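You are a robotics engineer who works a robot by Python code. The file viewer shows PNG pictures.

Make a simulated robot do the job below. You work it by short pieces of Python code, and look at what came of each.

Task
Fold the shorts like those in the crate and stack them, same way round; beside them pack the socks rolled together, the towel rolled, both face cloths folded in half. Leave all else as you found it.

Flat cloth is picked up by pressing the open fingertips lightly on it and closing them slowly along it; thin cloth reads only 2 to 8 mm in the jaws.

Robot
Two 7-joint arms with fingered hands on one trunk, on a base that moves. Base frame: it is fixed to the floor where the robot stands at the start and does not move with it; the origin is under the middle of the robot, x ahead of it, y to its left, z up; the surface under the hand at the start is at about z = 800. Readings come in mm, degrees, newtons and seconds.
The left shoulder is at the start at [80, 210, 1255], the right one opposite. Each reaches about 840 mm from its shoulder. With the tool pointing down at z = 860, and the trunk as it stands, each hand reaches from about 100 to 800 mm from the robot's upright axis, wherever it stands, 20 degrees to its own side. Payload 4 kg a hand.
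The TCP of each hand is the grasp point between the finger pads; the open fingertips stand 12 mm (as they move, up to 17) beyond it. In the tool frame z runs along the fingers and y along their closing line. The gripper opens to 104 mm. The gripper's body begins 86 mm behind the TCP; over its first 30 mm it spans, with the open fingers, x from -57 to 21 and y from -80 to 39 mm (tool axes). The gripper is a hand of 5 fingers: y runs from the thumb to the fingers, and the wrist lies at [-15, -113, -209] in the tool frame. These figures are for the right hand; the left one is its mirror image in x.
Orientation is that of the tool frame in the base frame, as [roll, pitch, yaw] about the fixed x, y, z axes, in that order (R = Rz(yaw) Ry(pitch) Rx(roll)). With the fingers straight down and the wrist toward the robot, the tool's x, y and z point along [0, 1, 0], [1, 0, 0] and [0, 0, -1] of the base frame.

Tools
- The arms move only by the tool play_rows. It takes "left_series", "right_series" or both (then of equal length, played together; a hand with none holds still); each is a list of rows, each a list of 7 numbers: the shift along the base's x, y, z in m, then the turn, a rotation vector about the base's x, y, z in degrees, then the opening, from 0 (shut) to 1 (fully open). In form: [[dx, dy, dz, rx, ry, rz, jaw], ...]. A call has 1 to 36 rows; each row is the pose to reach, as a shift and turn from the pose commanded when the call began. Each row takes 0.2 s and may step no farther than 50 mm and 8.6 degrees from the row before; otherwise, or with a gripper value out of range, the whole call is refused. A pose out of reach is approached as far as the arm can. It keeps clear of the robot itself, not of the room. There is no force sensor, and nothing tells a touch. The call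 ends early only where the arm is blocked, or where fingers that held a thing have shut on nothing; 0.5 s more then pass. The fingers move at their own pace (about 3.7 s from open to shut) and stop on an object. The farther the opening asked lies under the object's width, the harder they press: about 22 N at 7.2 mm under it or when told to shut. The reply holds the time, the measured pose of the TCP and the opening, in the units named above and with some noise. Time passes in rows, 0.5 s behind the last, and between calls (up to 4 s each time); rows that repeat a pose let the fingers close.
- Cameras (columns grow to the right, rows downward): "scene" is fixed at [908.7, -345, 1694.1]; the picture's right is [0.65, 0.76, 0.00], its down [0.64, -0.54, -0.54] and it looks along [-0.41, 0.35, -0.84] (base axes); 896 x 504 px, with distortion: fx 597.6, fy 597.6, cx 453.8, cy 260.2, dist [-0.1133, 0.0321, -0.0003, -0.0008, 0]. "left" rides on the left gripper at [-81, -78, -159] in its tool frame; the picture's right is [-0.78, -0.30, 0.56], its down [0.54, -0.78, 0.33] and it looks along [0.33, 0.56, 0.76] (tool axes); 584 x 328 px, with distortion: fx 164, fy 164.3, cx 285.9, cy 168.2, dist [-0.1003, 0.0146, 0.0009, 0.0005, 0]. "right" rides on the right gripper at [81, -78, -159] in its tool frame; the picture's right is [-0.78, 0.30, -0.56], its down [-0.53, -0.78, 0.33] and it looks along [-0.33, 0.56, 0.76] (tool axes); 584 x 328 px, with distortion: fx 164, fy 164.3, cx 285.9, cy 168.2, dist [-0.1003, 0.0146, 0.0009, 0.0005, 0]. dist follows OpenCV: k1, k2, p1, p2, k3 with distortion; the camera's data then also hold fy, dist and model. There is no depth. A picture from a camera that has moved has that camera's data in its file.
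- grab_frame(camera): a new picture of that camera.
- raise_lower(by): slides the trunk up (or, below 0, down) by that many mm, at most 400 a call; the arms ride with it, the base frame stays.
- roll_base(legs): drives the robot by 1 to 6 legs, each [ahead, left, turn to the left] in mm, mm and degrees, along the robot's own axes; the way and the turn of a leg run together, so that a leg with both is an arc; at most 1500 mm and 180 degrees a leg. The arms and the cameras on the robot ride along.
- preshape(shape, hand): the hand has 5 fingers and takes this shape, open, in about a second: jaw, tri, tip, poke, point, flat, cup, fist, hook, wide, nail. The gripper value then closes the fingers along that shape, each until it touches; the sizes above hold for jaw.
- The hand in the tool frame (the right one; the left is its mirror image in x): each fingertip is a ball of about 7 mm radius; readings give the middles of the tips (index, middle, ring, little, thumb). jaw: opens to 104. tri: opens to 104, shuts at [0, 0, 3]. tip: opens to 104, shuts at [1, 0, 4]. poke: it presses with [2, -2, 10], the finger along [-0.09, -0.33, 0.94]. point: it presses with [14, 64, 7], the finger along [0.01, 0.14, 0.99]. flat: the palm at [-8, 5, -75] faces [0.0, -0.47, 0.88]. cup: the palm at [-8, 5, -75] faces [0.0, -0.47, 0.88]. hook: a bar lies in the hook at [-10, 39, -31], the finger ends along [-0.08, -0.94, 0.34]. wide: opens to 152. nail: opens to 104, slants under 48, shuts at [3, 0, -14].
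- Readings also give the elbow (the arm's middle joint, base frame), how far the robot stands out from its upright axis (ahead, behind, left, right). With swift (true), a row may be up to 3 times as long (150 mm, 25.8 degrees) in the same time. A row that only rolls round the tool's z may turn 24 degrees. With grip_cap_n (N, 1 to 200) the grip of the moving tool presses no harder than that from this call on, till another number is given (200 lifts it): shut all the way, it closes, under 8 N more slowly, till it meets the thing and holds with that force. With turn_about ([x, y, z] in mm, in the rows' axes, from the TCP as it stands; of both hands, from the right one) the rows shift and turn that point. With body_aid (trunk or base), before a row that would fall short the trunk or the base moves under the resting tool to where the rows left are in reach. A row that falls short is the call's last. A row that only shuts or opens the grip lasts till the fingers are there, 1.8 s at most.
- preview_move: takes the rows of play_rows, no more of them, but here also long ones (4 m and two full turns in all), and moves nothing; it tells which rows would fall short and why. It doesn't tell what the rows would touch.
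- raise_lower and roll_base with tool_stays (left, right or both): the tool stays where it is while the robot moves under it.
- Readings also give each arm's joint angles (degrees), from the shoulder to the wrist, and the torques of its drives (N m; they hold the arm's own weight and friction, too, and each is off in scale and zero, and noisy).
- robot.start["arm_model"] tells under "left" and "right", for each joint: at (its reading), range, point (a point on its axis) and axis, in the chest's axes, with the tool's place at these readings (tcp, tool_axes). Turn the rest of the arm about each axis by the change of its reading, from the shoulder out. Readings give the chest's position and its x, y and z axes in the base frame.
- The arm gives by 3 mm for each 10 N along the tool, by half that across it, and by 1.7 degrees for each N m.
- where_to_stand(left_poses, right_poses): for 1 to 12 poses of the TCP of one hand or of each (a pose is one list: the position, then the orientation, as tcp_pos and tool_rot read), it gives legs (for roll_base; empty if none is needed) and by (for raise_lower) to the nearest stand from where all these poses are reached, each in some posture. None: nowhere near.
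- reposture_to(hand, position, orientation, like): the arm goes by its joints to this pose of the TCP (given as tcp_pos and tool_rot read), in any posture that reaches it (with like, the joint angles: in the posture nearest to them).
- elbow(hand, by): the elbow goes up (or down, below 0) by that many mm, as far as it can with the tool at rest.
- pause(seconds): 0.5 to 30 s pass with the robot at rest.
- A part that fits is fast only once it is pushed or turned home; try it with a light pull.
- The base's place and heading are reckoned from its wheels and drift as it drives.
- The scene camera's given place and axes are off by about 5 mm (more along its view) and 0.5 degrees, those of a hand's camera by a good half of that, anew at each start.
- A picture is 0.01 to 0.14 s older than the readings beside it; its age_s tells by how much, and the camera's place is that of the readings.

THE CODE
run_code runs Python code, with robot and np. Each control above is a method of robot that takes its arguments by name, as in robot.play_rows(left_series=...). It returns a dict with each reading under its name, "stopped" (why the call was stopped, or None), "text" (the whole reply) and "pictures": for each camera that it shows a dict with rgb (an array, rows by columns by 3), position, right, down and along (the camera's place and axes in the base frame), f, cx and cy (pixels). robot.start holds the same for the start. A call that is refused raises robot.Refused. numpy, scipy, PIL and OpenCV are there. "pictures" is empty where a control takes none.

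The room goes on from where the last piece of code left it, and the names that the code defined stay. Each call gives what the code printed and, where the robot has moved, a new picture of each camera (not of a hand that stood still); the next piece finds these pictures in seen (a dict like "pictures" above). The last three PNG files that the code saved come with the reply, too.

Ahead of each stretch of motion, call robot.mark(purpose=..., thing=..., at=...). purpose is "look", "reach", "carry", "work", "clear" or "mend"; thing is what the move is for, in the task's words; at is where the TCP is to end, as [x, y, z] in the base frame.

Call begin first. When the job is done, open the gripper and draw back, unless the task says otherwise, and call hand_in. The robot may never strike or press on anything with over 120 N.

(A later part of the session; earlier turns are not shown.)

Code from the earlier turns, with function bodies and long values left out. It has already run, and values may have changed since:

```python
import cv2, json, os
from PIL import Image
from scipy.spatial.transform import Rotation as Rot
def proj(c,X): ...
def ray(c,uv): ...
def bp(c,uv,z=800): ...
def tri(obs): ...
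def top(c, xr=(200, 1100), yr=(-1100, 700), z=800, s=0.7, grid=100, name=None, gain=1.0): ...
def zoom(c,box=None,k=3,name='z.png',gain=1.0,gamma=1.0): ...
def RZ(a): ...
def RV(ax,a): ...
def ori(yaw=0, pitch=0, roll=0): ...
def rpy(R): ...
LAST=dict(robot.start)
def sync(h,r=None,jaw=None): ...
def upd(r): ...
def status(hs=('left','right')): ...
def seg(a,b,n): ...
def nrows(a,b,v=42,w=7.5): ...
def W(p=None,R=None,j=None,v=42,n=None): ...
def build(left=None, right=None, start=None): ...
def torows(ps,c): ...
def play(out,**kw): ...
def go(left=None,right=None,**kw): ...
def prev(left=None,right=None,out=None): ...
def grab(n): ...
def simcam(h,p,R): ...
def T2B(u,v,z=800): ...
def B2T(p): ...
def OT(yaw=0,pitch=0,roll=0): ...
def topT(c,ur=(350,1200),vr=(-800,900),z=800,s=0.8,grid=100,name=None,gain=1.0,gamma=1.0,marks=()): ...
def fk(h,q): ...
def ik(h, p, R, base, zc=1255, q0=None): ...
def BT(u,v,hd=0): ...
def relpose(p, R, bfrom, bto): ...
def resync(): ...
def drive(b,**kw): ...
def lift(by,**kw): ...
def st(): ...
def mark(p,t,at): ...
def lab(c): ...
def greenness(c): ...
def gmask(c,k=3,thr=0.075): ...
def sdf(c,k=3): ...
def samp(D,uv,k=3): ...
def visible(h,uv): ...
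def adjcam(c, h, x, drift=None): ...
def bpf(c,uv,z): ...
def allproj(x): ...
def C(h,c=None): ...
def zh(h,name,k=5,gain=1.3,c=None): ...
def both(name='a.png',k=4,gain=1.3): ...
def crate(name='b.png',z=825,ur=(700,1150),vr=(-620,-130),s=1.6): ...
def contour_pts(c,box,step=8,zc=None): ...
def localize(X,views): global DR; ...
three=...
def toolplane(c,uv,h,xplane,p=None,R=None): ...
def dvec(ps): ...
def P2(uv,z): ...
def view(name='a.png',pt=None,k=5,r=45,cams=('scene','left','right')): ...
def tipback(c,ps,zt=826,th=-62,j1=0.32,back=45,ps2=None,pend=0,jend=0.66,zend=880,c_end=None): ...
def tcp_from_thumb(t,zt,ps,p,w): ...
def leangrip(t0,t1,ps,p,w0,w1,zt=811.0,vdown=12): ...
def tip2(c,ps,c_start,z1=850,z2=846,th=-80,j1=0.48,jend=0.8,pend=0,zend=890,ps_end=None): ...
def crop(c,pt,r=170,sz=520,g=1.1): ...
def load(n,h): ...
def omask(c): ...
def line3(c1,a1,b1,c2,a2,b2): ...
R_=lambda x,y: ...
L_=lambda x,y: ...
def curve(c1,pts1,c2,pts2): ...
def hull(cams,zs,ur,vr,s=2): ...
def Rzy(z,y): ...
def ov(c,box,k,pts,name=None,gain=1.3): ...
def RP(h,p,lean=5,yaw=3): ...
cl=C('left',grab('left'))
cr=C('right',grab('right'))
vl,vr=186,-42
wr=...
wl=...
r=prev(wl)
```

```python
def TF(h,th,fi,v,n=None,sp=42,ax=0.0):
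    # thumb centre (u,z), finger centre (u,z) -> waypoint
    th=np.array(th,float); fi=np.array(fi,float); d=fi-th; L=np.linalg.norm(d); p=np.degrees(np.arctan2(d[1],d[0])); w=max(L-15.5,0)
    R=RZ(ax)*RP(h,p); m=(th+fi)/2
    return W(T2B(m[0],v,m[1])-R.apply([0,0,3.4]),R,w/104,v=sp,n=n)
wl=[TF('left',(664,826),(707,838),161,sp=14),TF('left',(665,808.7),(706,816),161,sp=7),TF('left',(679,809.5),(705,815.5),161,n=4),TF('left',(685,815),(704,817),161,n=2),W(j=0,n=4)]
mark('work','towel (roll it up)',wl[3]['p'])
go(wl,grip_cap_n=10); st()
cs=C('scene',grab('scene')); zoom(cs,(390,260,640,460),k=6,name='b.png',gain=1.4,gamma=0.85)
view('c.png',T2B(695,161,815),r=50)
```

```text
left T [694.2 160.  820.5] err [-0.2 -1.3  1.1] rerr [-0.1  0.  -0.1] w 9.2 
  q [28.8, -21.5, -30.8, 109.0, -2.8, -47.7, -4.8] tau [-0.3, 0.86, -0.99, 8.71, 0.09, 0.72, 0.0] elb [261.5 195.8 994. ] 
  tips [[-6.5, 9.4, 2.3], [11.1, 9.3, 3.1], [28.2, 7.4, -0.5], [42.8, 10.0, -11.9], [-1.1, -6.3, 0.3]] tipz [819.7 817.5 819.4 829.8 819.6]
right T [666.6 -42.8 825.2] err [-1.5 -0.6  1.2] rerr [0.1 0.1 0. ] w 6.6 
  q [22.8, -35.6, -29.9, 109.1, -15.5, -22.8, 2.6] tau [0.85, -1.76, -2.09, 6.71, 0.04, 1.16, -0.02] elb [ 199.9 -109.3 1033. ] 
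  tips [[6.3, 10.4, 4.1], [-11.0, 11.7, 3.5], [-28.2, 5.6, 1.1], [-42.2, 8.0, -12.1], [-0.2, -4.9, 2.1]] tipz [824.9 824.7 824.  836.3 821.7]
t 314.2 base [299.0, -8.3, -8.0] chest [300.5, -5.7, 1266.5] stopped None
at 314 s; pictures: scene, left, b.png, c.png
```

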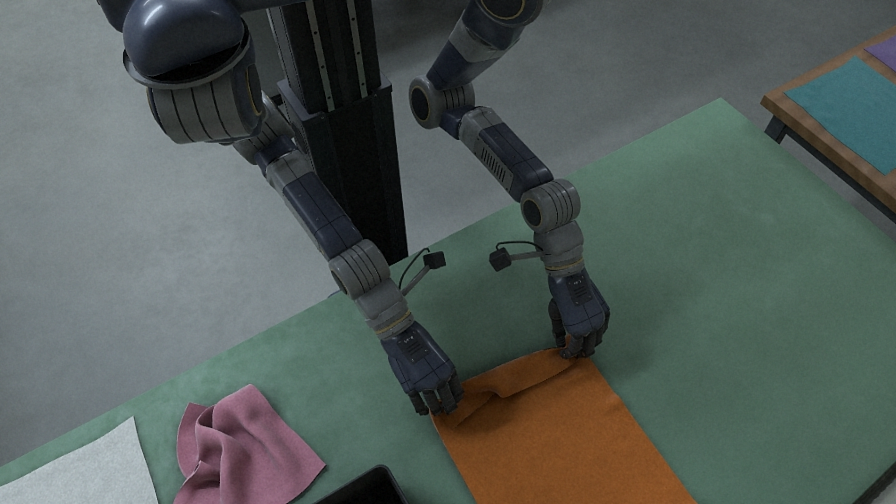

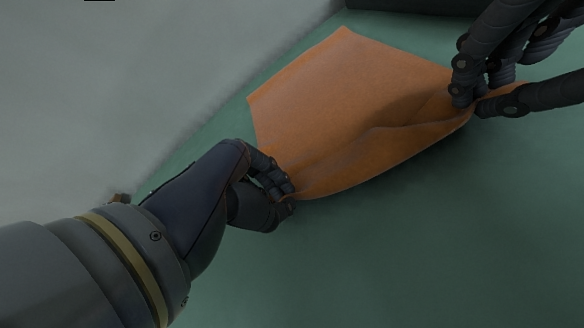

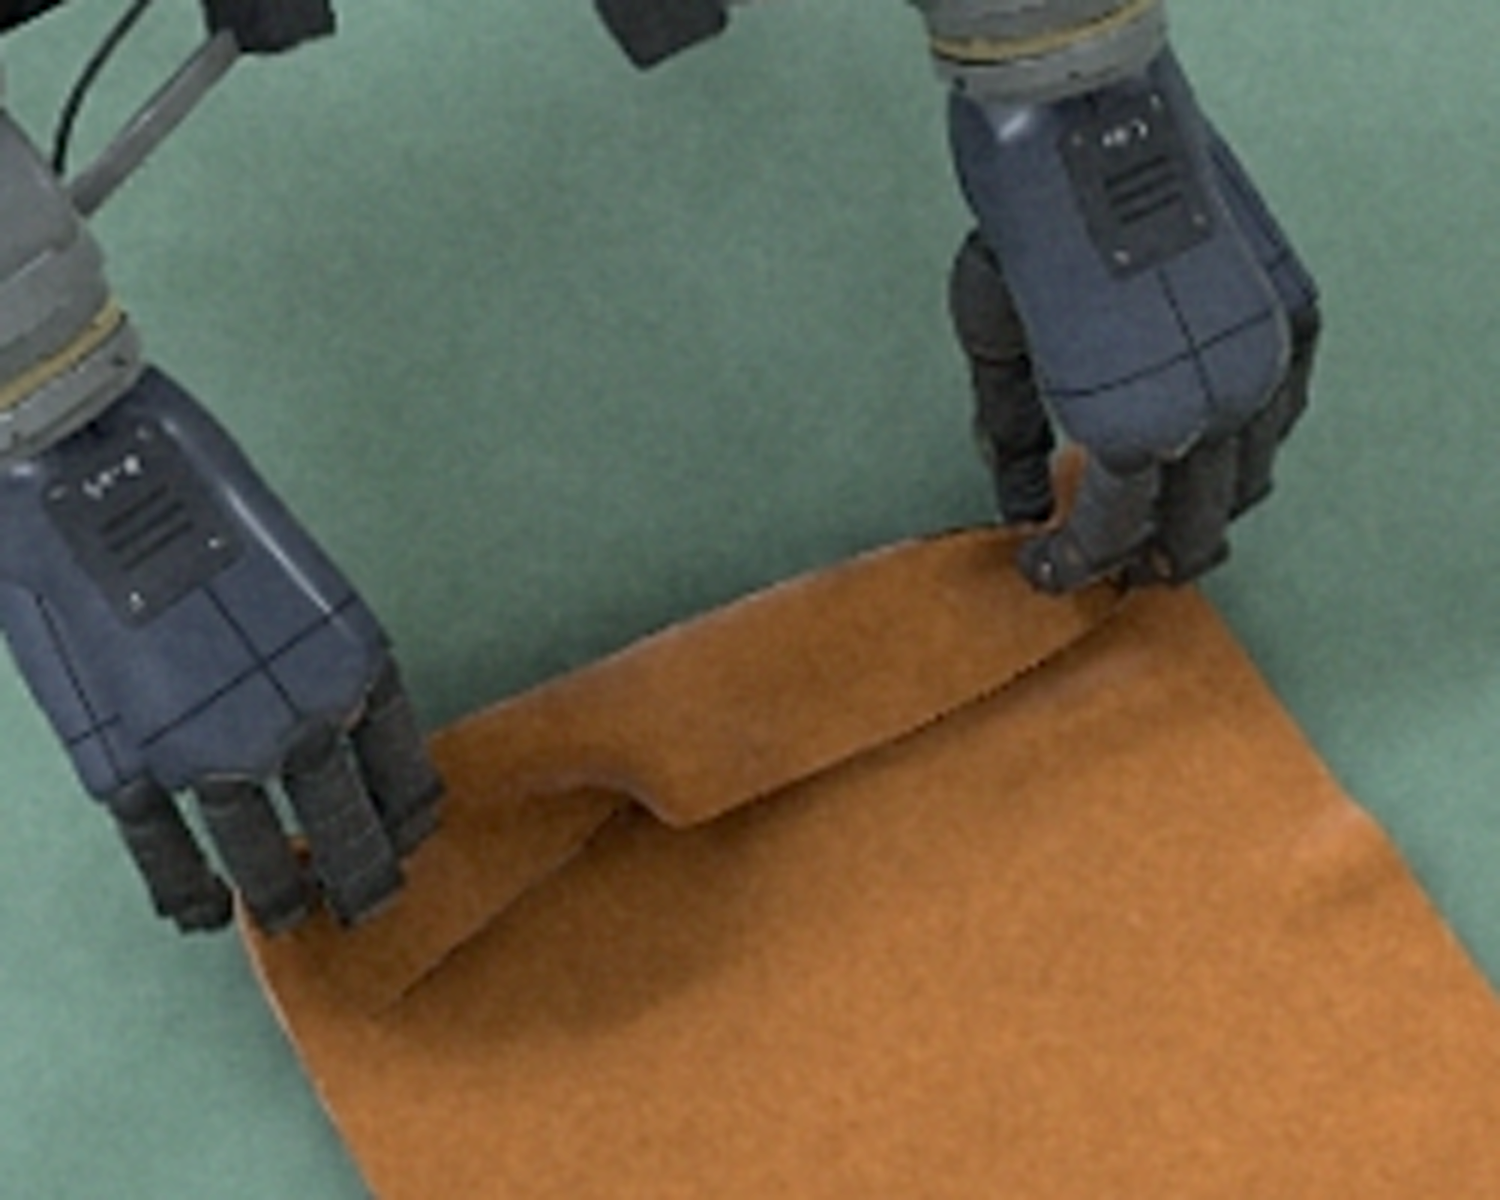

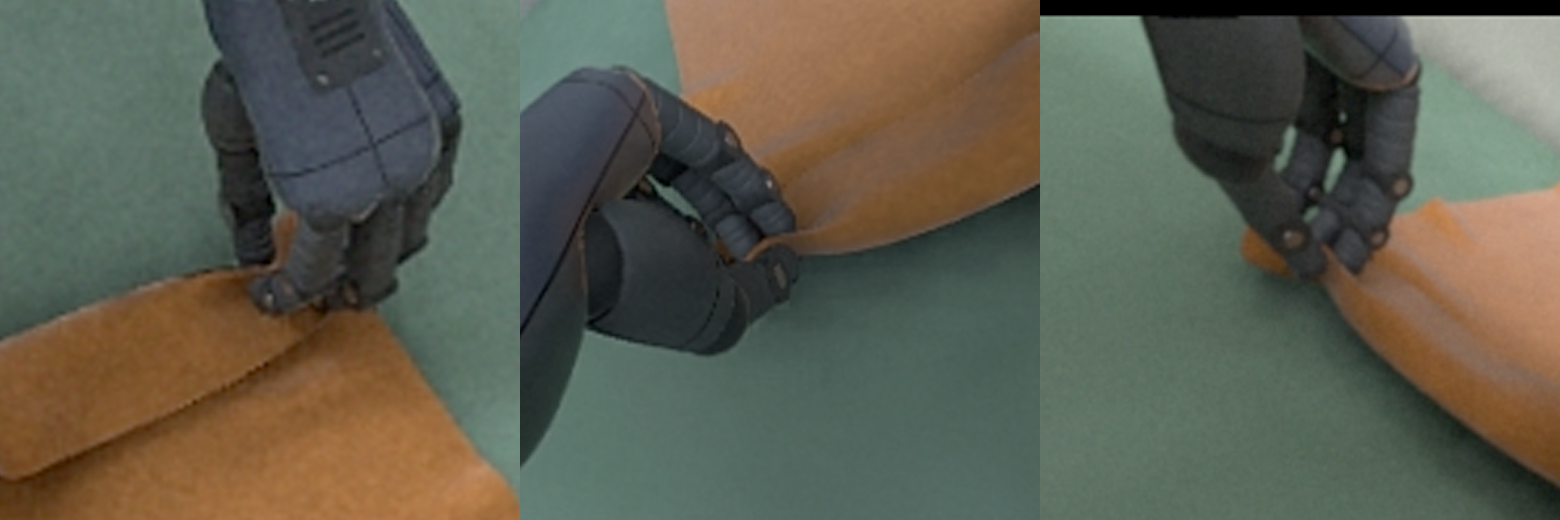

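```python
def P2H(pts,vl,vr,du=10):
    # pts: (u,z,pitch,j,speed,n) for the right hand; left is du farther
    wl=[];wr=[]
    for q in pts:
        u,z,p,j,sp,n=(list(q)+[None]*6)[:6]
        wl.append(W(T2B(u+du,vl,z),RP('left',p),j,v=sp or 16,n=n)); wr.append(W(T2B(u,vr,z),RP('right',p),j,v=sp or 16,n=n))
    return wl,wr
wl,wr=P2H([(644,843,4),(622,860,-20),(636,864,-46),(662,853,-61),(687,836,-68)],163,-43)
r=prev(wl,wr)
if 'every row is in reach' in r['text']:
    go(wl,wr); st()
    cs=C('scene',grab('scene')); zoom(cs,(390,260,640,460),k=6,name='b.png',gain=1.4,gamma=0.85)
    both('c.png')
    three((580,820),(-130,260),z=815,s=1.5,name='a.png')
```

```text
15 rows: every row is in reach
left fingertips at the last pose, as now bent (base frame): [[713.0, 53.0, 827.0], [715.0, 70.0, 826.0], [718.0, 87.0, 828.0], [731.0, 101.0, 829.0], [710.0, 59.0, 842.0]]
right fingertips at the last pose, as now bent (base frame): [[675.0, -135.0, 825.0], [672.0, -152.0, 823.0], [669.0, -169.0, 828.0], [678.0, -186.0, 830.0], [670.0, -142.0, 841.0]]
left T [696.9 161.7 837.1] err [-0.3 -1.3  1.1] rerr [ 0.1 -0.4 -0.2] w 4.0 
  q [10.0, 41.5, -36.8, 48.5, 38.3, -111.8, 20.8] tau [-0.01, 13.79, 1.51, 6.54, 0.17, -0.4, -0.01] elb [ 558.6  292.7 1032. ] 
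  tips [[-5.6, 7.7, 4.6], [11.1, 6.9, 3.5], [27.7, 4.1, 0.2], [43.4, 5.8, -11.7], [0.3, -7.3, 2.8]] tipz [828.7 828.5 831.1 832.7 842.8]
right T [686.  -43.7 837.5] err [-1.1 -0.6  1.5] rerr [ 0.  -0.1  0. ] w 5.9 
  q [8.6, 41.7, -43.7, 50.5, 46.1, -109.5, 28.4] tau [1.33, 10.47, 1.0, 4.7, 0.15, -0.35, -0.05] elb [ 562.6 -213.  1034. ] 
  tips [[6.0, 9.0, 2.9], [-10.4, 10.1, 2.5], [-28.2, 5.6, 1.1], [-42.2, 8.0, -12.1], [-0.1, -7.0, 1.8]] tipz [828.6 826.4 829.6 831.1 843.3]
t 317.7 base [299.0, -8.3, -8.0] chest [302.5, -6.0, 1267.0] stopped None
at 318 s; pictures: scene, right, left, b.png, c.png, a.png
```

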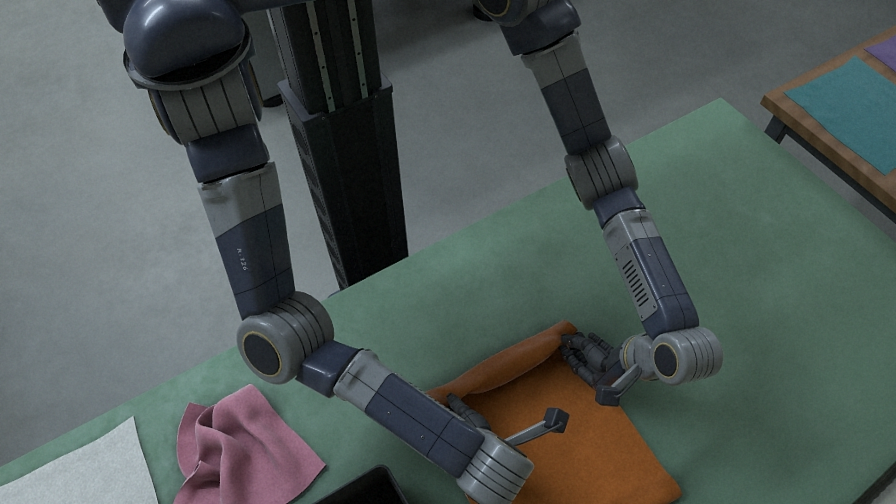

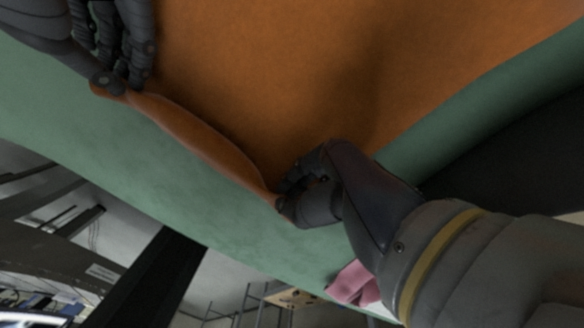

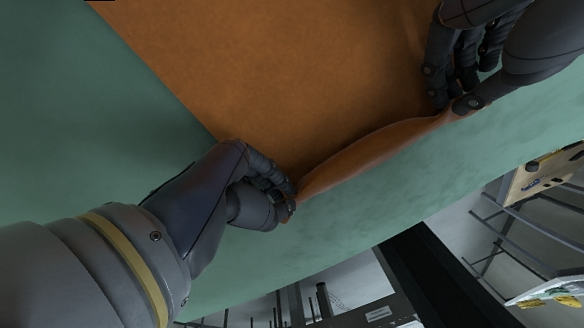

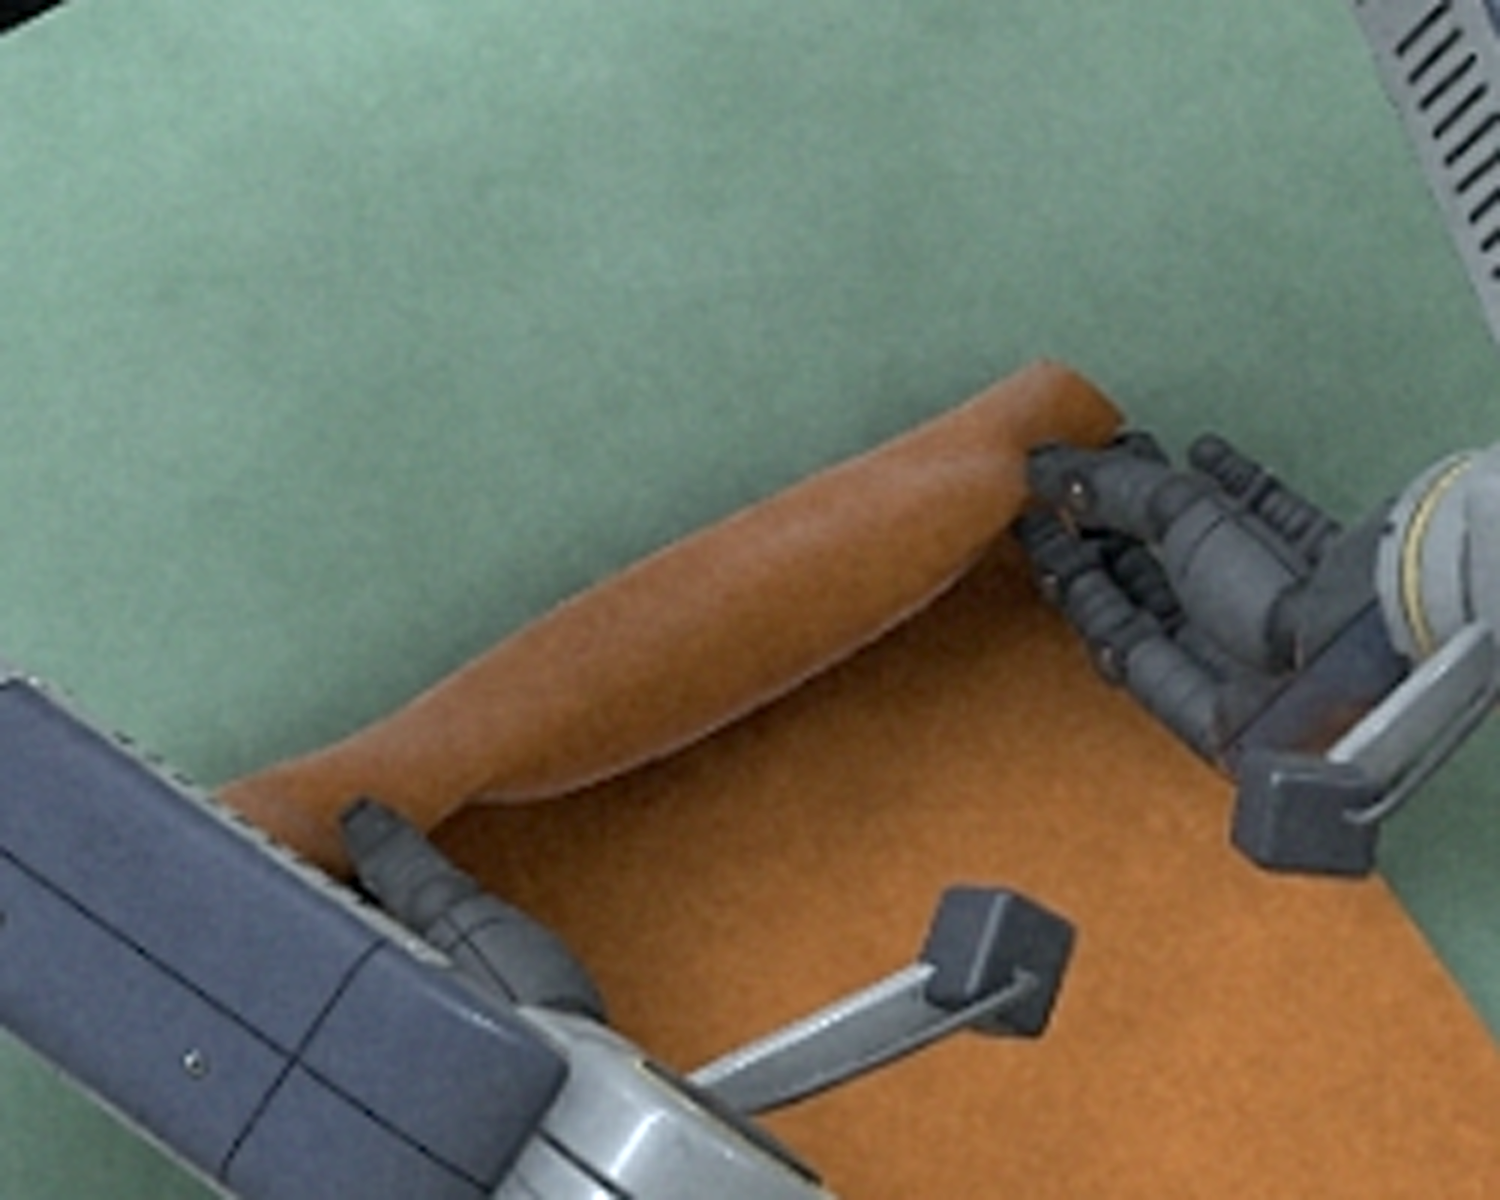

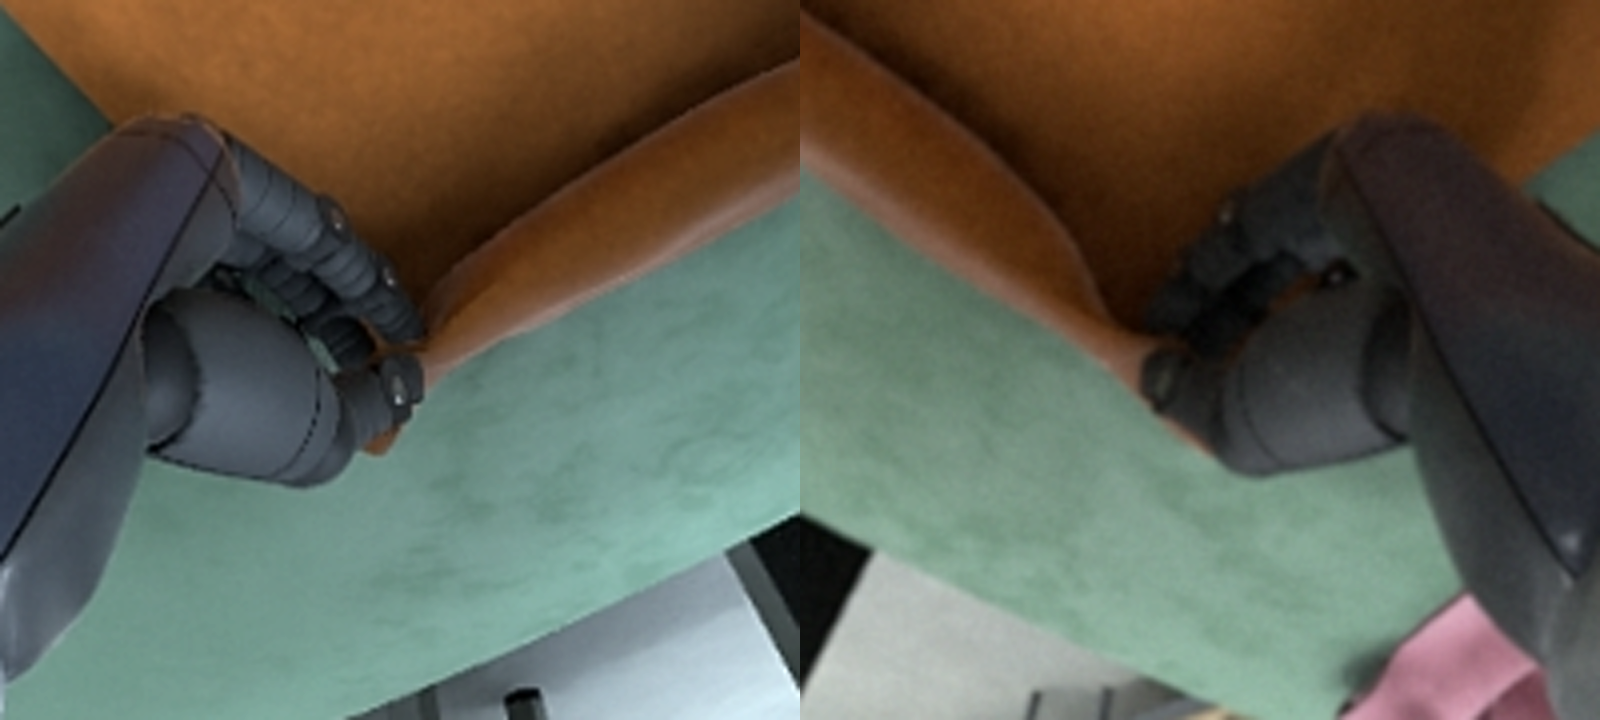

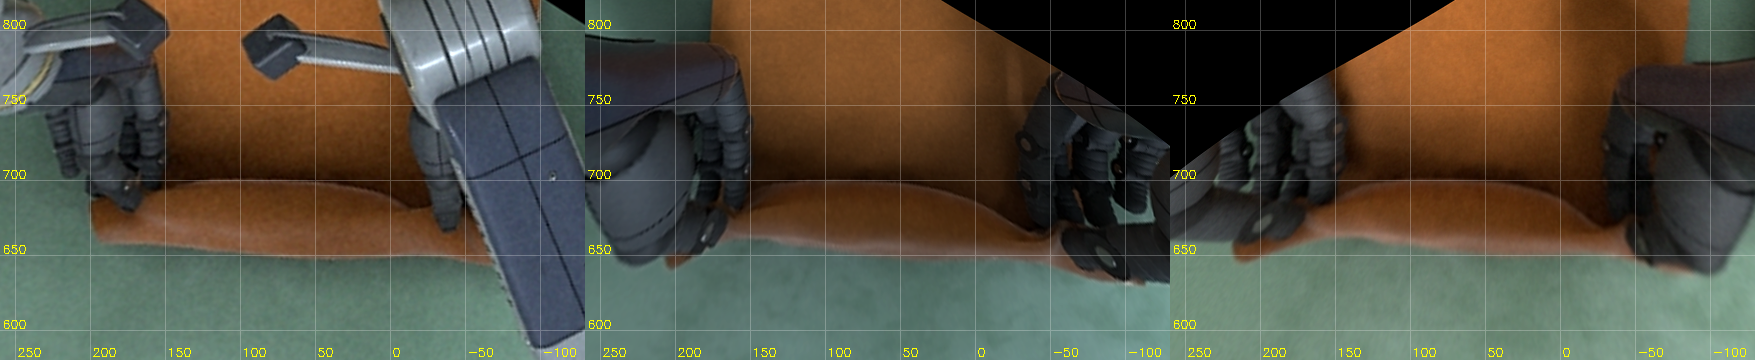

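```python
def avg(h,n=4):
    cs_=[grab(h) for i in range(n)]; c=dict(cs_[0]); c['rgb']=np.mean([x['rgb'] for x in cs_],0).round().astype(np.uint8); return C(h,c)
cl=avg('left'); cr=avg('right'); cs=avg('scene')
zoom(cl,(280,70,490,230),k=7,name='a.png',gain=1.3,gamma=0.6)
zoom(cr,(80,60,300,230),k=7,name='b.png',gain=1.5,gamma=0.6)
zoom(cs,(420,310,600,420),k=8,name='c.png',gain=1.5,gamma=0.65)
print(B2T(bp(cs,(682,496),805)))
```

```text
[[982.4 166.6 805. ]]
at 318 s; pictures: a.png, b.png, c.png
```

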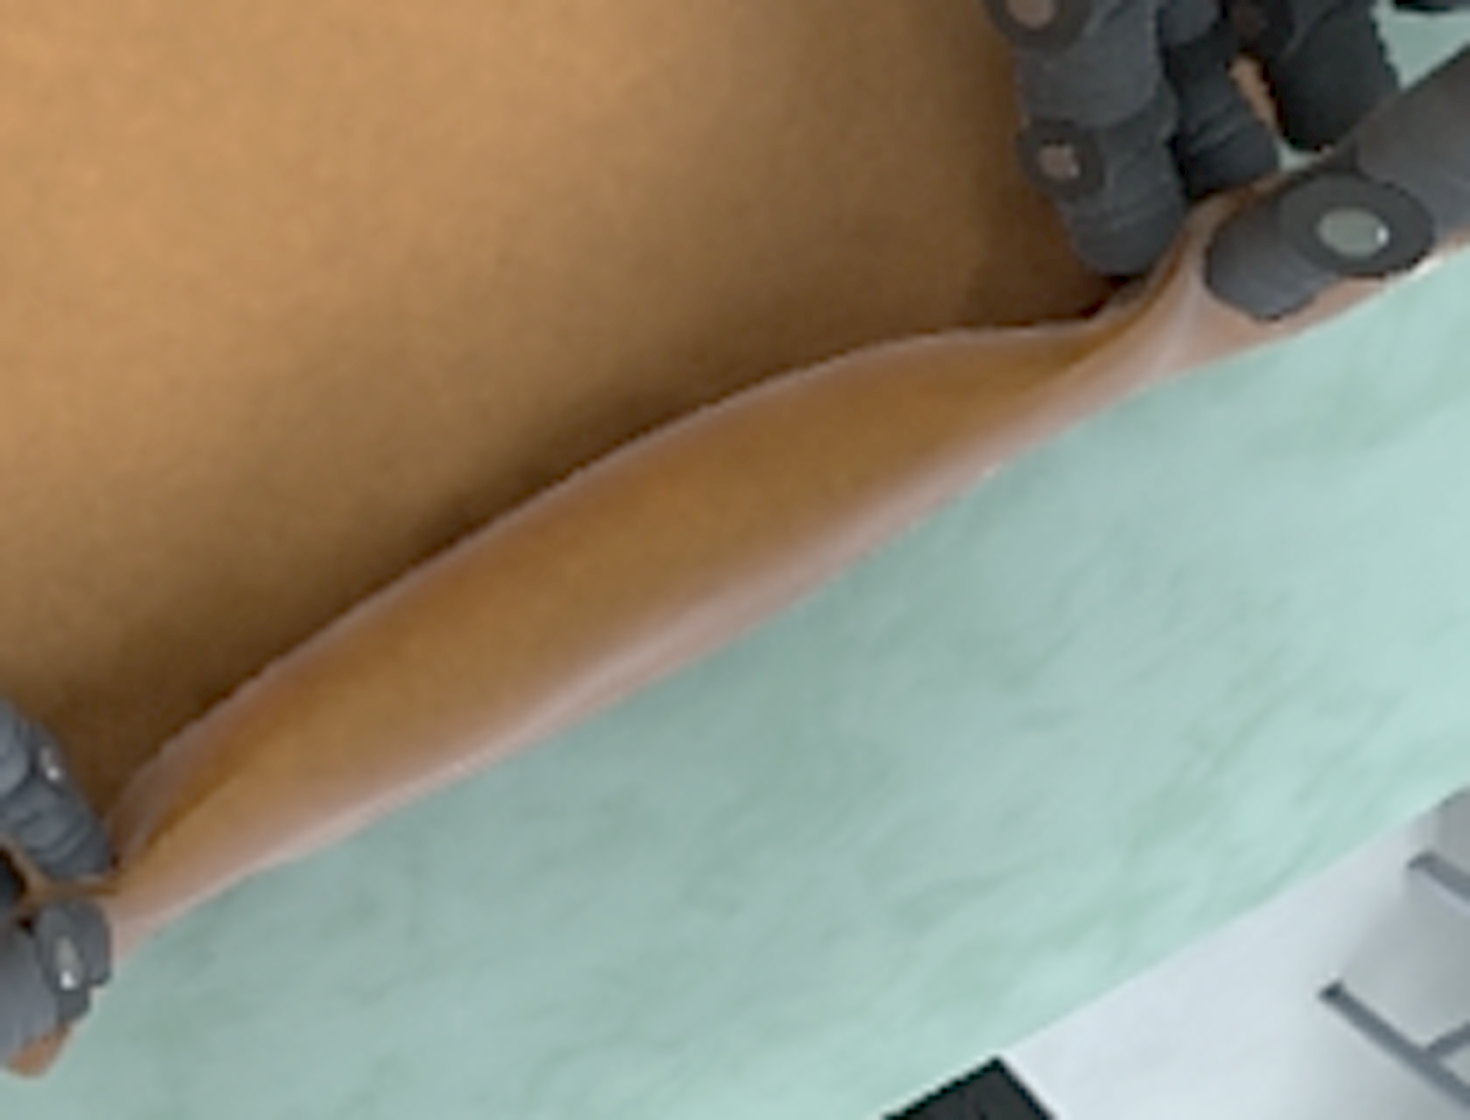

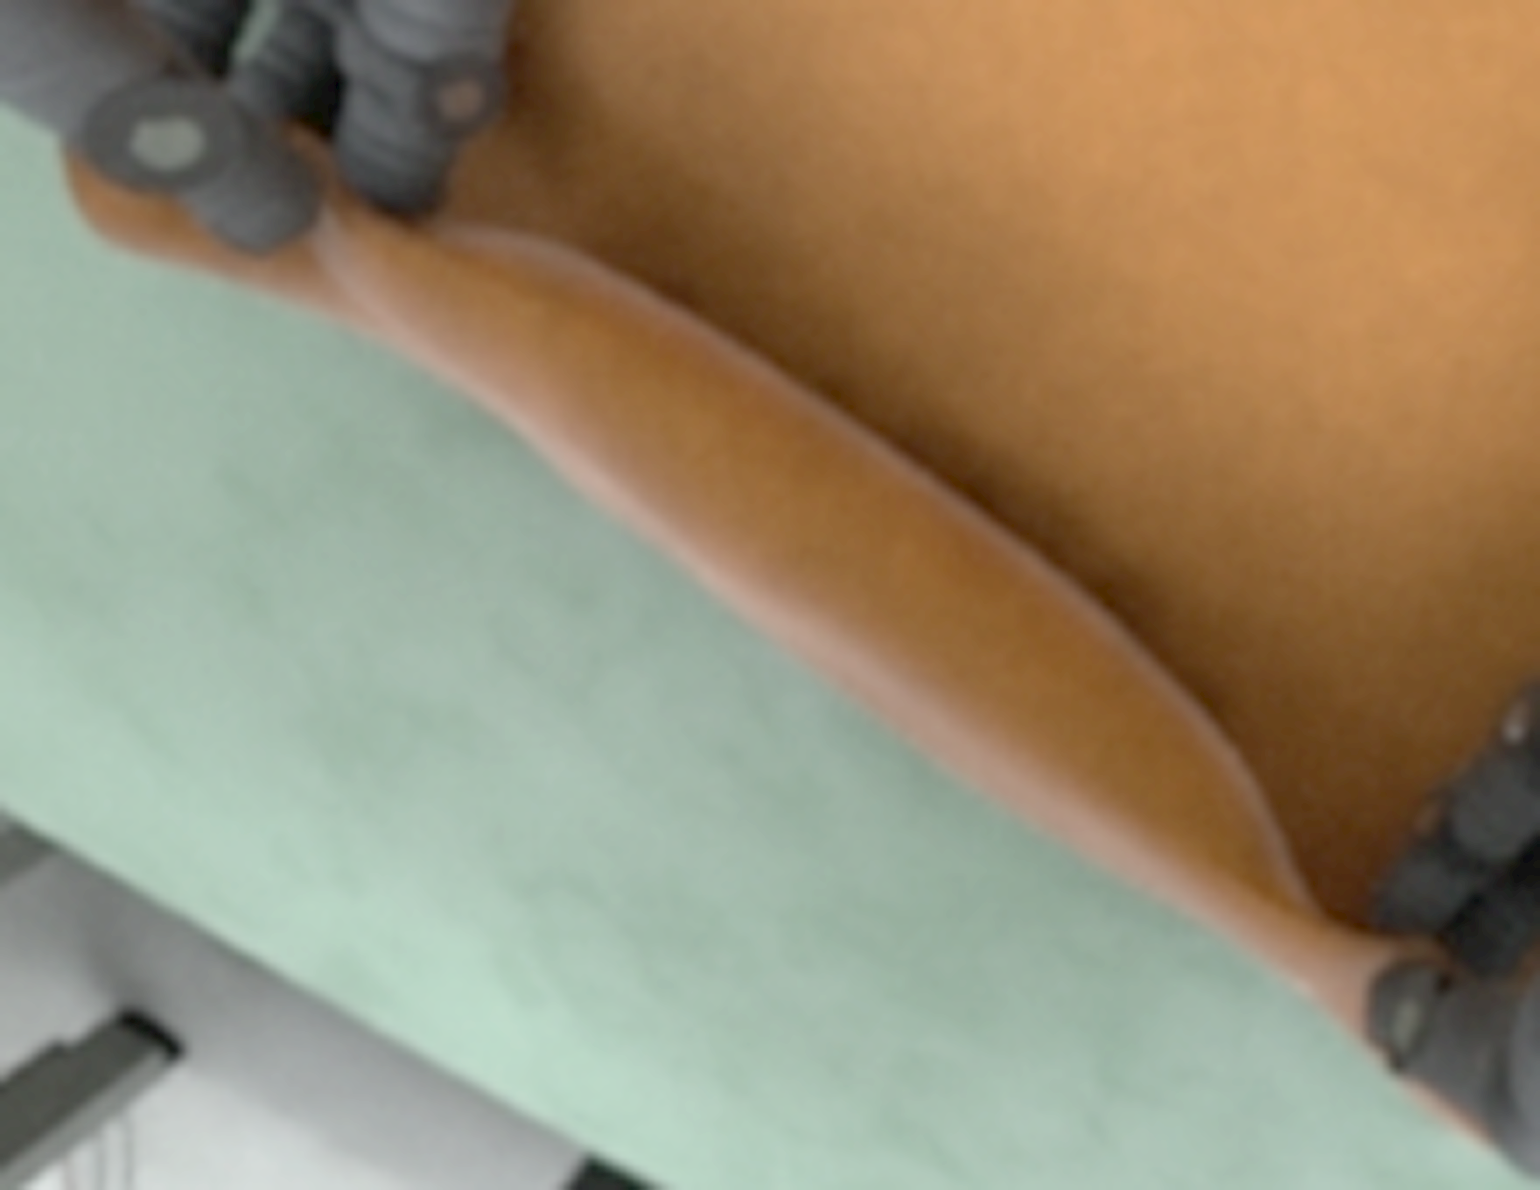

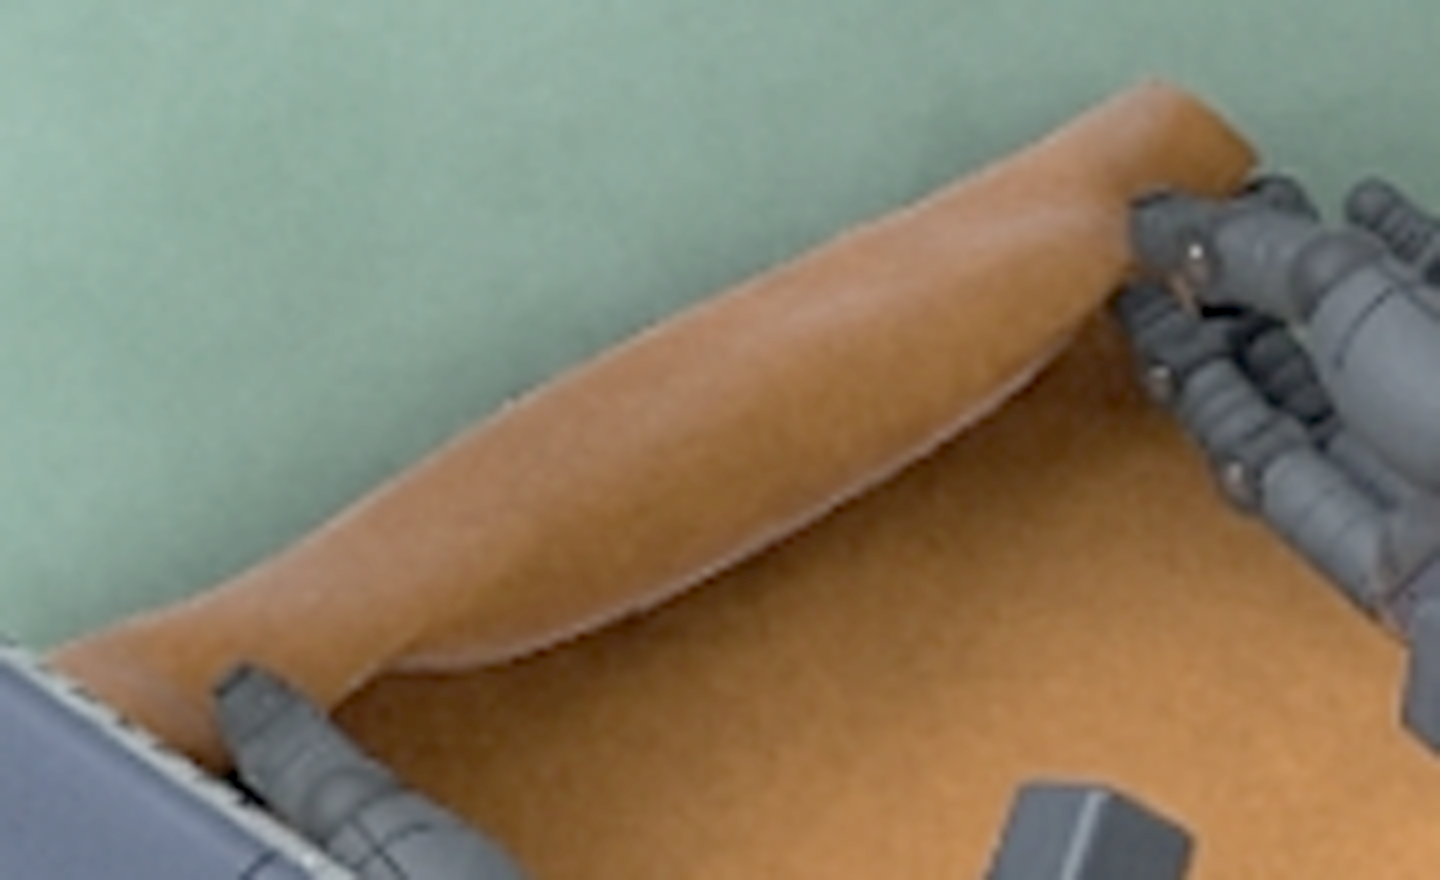

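```python
def totool(h,X):
    R=Rot.from_euler('xyz',LAST[h+'_tool_rot'],degrees=True); return np.round(R.inv().apply(X-np.array(LAST[h+'_tcp_pos'])),1)
X,e=tri([(cs,(564.8,356.4)),(cr,(145,73.4))]); print('L DIP',B2T(X),e,totool('left',X))
# left index PIP in left cam raw
zoom(cl,(210,120,310,230),k=9,name='a.png',gain=1.5,gamma=0.6)
zoom(cr,(90,0,200,110),k=9,name='b.png',gain=1.5,gamma=0.6)
curve(cs,[(475,393),(490,390.5),(505,385),(520,377.5),(535,368),(548,357)],cl,[(296,188),(303,176),(322,162),(345,148),(370,134),(395,122),(415,117),(436,115)])
```

```text
L DIP [710.7 151.8 814.1] [2.9, 2.9] [-8.8 27.  -3.4]
[693.5  -8.1 838. ] [0.5, 0.5]
[701.1  14.7 831.8] [0.0, 0.0]
[705.   40.1 828.3] [0.1, 0.1]
[707.   67.4 826.8] [0.0, 0.0]
[705.7  97.8 822.9] [0.1, 0.1]
[699.8 129.2 816.6] [0.1, 0.1]
at 318 s; pictures: a.png, b.png
```

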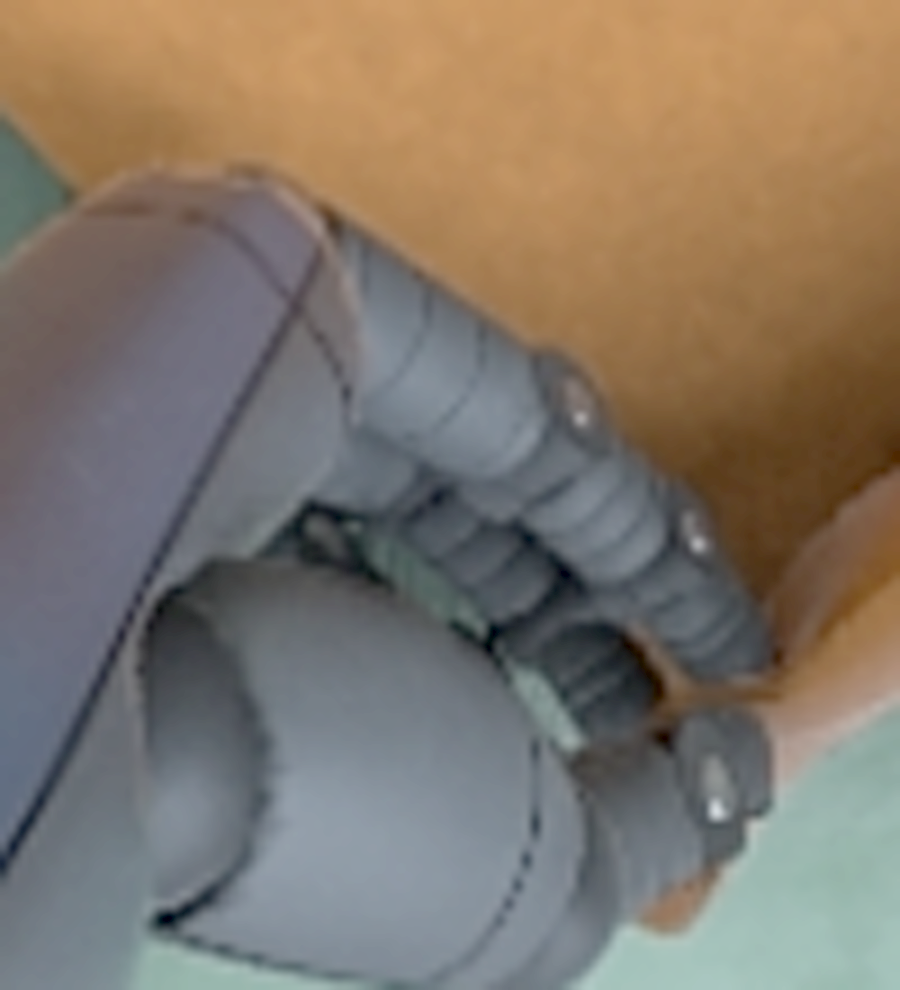

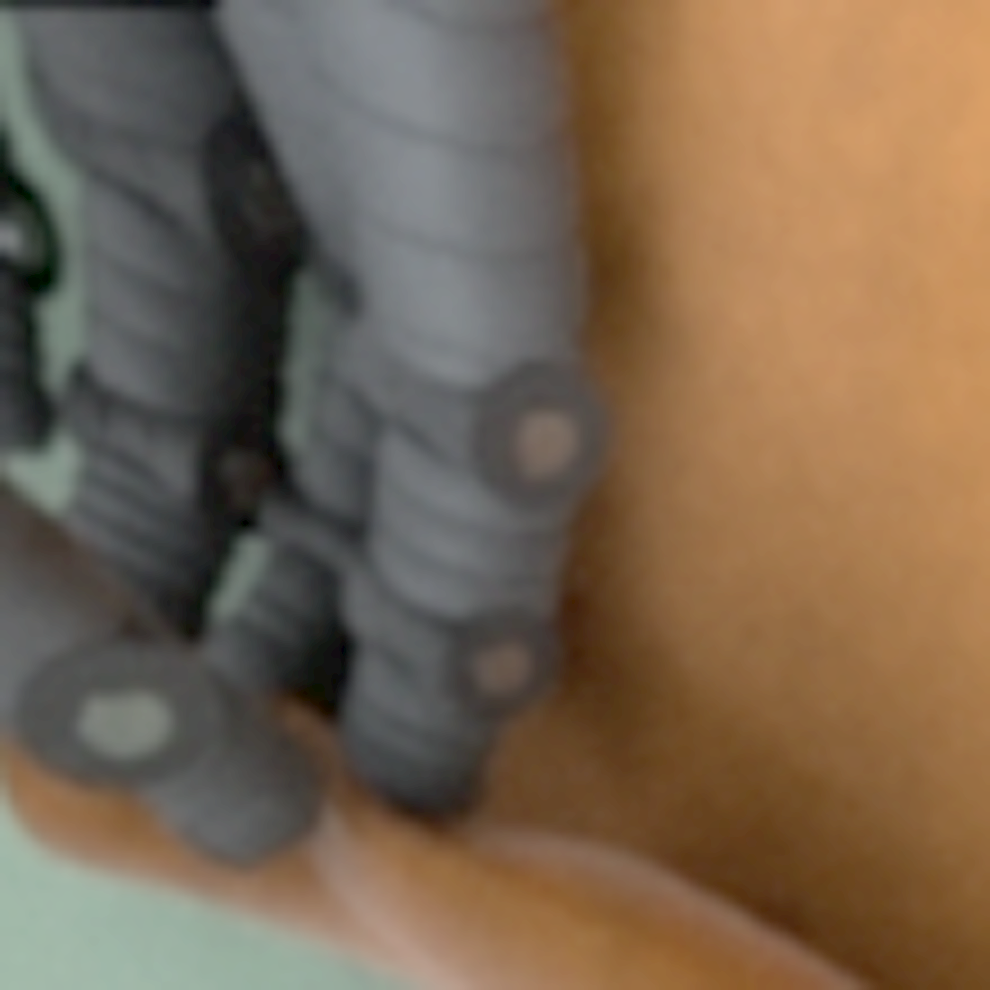

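```python
f1=lambda x,y:(210+(x+.5)/9-.5,120+(y+.5)/9-.5); f2=lambda x,y:(90+(x+.5)/9-.5,(y+.5)/9-.5)
for n,a,b in [('DIP',(695,527),(503,663)),('PIP',(577,403),(547,440))]:
    X,e=tri([(cl,f1(*a)),(cr,f2(*b))]); print(n,B2T(X),e,totool('left',X))
g1=lambda x,y:(280+(x+.5)/7-.5,70+(y+.5)/7-.5); g2=lambda x,y:(80+(x+.5)/7-.5,60+(y+.5)/7-.5)
curve(cl,[g1(*p) for p in [(130,785),(200,720),(330,630),(480,530),(640,440),(800,365),(930,333),(1050,322)]],cr,[g2(*p) for p in [(440,230),(520,232),(600,265),(750,355),(900,450),(1050,555),(1170,665),(1250,780),(1305,895)]])
```

```text
DIP [706.2 152.9 810.7] [0.5, 0.5] [-7.3 28.4  2. ]
PIP [732.1 153.2 809.7] [0.5, 0.5] [ -8.3  39.1 -21.5]
[685.4 147.5 803.1] [0.0, 0.0]
[694.6 127.8 810.1] [0.0, 0.0]
[705.3 100.2 822.9] [0.0, 0.0]
[713.1  74.3 832.9] [0.0, 0.0]
[732.3  58.8 860.7] [0.0, 0.0]
[751.5  54.3 889.3] [0.0, 0.0]
[764.9  57.  910.5] [0.0, 0.0]
[768.5  56.  919.5] [0.0, 0.0]
at 318 s; pictures: none, as the robot has not moved
```

```python
wl,wr=P2H([(698,834,-56,None,8),(700,839,-56,0.2,None,4),(730,840,-56,0.25,12)],163,-43)
wl2,wr2=P2H([(726,880,-34,0.4),(684,884,16,0.6)],156,-36)
wl+=wl2; wr+=wr2
r=prev(wl,wr)
if 'every row is in reach' in r['text']:
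    go(wl,wr); 
    def look(uc=680,z=815):
        cs=avg('scene',3); p=proj(cs,T2B(uc,55,815)); x0=int(p[0]-115); y0=int(min(p[1]-85,504-170))
        zoom(cs,(x0,y0,x0+230,y0+170),k=6,name='b.png',gain=1.45,gamma=0.75)
        ims=[]
        for h in ('left','right'):
            c=avg(h,2); box=(250,90,520,300) if h=='left' else (60,90,330,300)
            im=cv2.resize(np.ascontiguousarray(c['rgb'][box[1]:box[3],box[0]:box[2]]),None,fx=3.2,fy=3.2,interpolation=cv2.INTER_CUBIC); ims.append(np.clip(255*(im/255.*(1.25 if h=='left' else 1.5))**0.75,0,255).astype(np.uint8))
        Image.fromarray(np.hstack(ims)).save('c.png')
        three((uc-100,uc+140),(-130,260),z=z,s=1.5,name='a.png')
    st(); look()
```

```text
19 rows: every row is in reach
left fingertips at the last pose, as now bent (base frame): [[716.0, 45.0, 884.0], [719.0, 62.0, 883.0], [719.0, 80.0, 884.0], [721.0, 96.0, 895.0], [703.0, 54.0, 881.0]]
right fingertips at the last pose, as now bent (base frame): [[681.0, -129.0, 884.0], [681.0, -146.0, 883.0], [675.0, -163.0, 883.0], [672.0, -178.0, 895.0], [665.0, -134.0, 880.0]]
left T [693.6 154.8 884.9] err [-0.6 -1.1  0.9] rerr [ 0.   0.1 -0.2] w 60.7 
  q [28.6, -28.8, -31.4, 119.6, -3.6, -42.1, -8.8] tau [-0.11, 0.12, -1.27, 8.9, 0.14, 0.82, -0.02] elb [ 231.4  180.3 1012. ] 
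  tips [[-6.0, 38.0, 3.8], [10.6, 38.3, 4.5], [27.0, 39.0, -0.4], [43.0, 40.9, -11.5], [0.2, -38.4, 2.7]] tipz [892.1 890.3 894.1 904.1 871.8]
right T [682.4 -36.9 884.6] err [-1.7 -0.6  0.6] rerr [ 0.  -0.2  0.1] w 61.1 
  q [26.9, -31.7, -39.2, 118.5, -19.1, -39.4, 4.6] tau [1.0, -1.22, -2.32, 6.63, 0.04, 1.13, 0.01] elb [ 219.7 -106.4 1020. ] 
  tips [[6.0, 37.8, 3.4], [-11.3, 37.6, 3.8], [-28.4, 38.8, 1.2], [-42.1, 41.2, -11.4], [0.5, -39.3, 2.6]] tipz [892.3 890.6 892.3 904.1 871.2]
t 322.5 base [299.0, -8.3, -8.0] chest [300.2, -5.8, 1266.5] stopped None
at 323 s; pictures: scene, right, left, b.png, c.png, a.png
```

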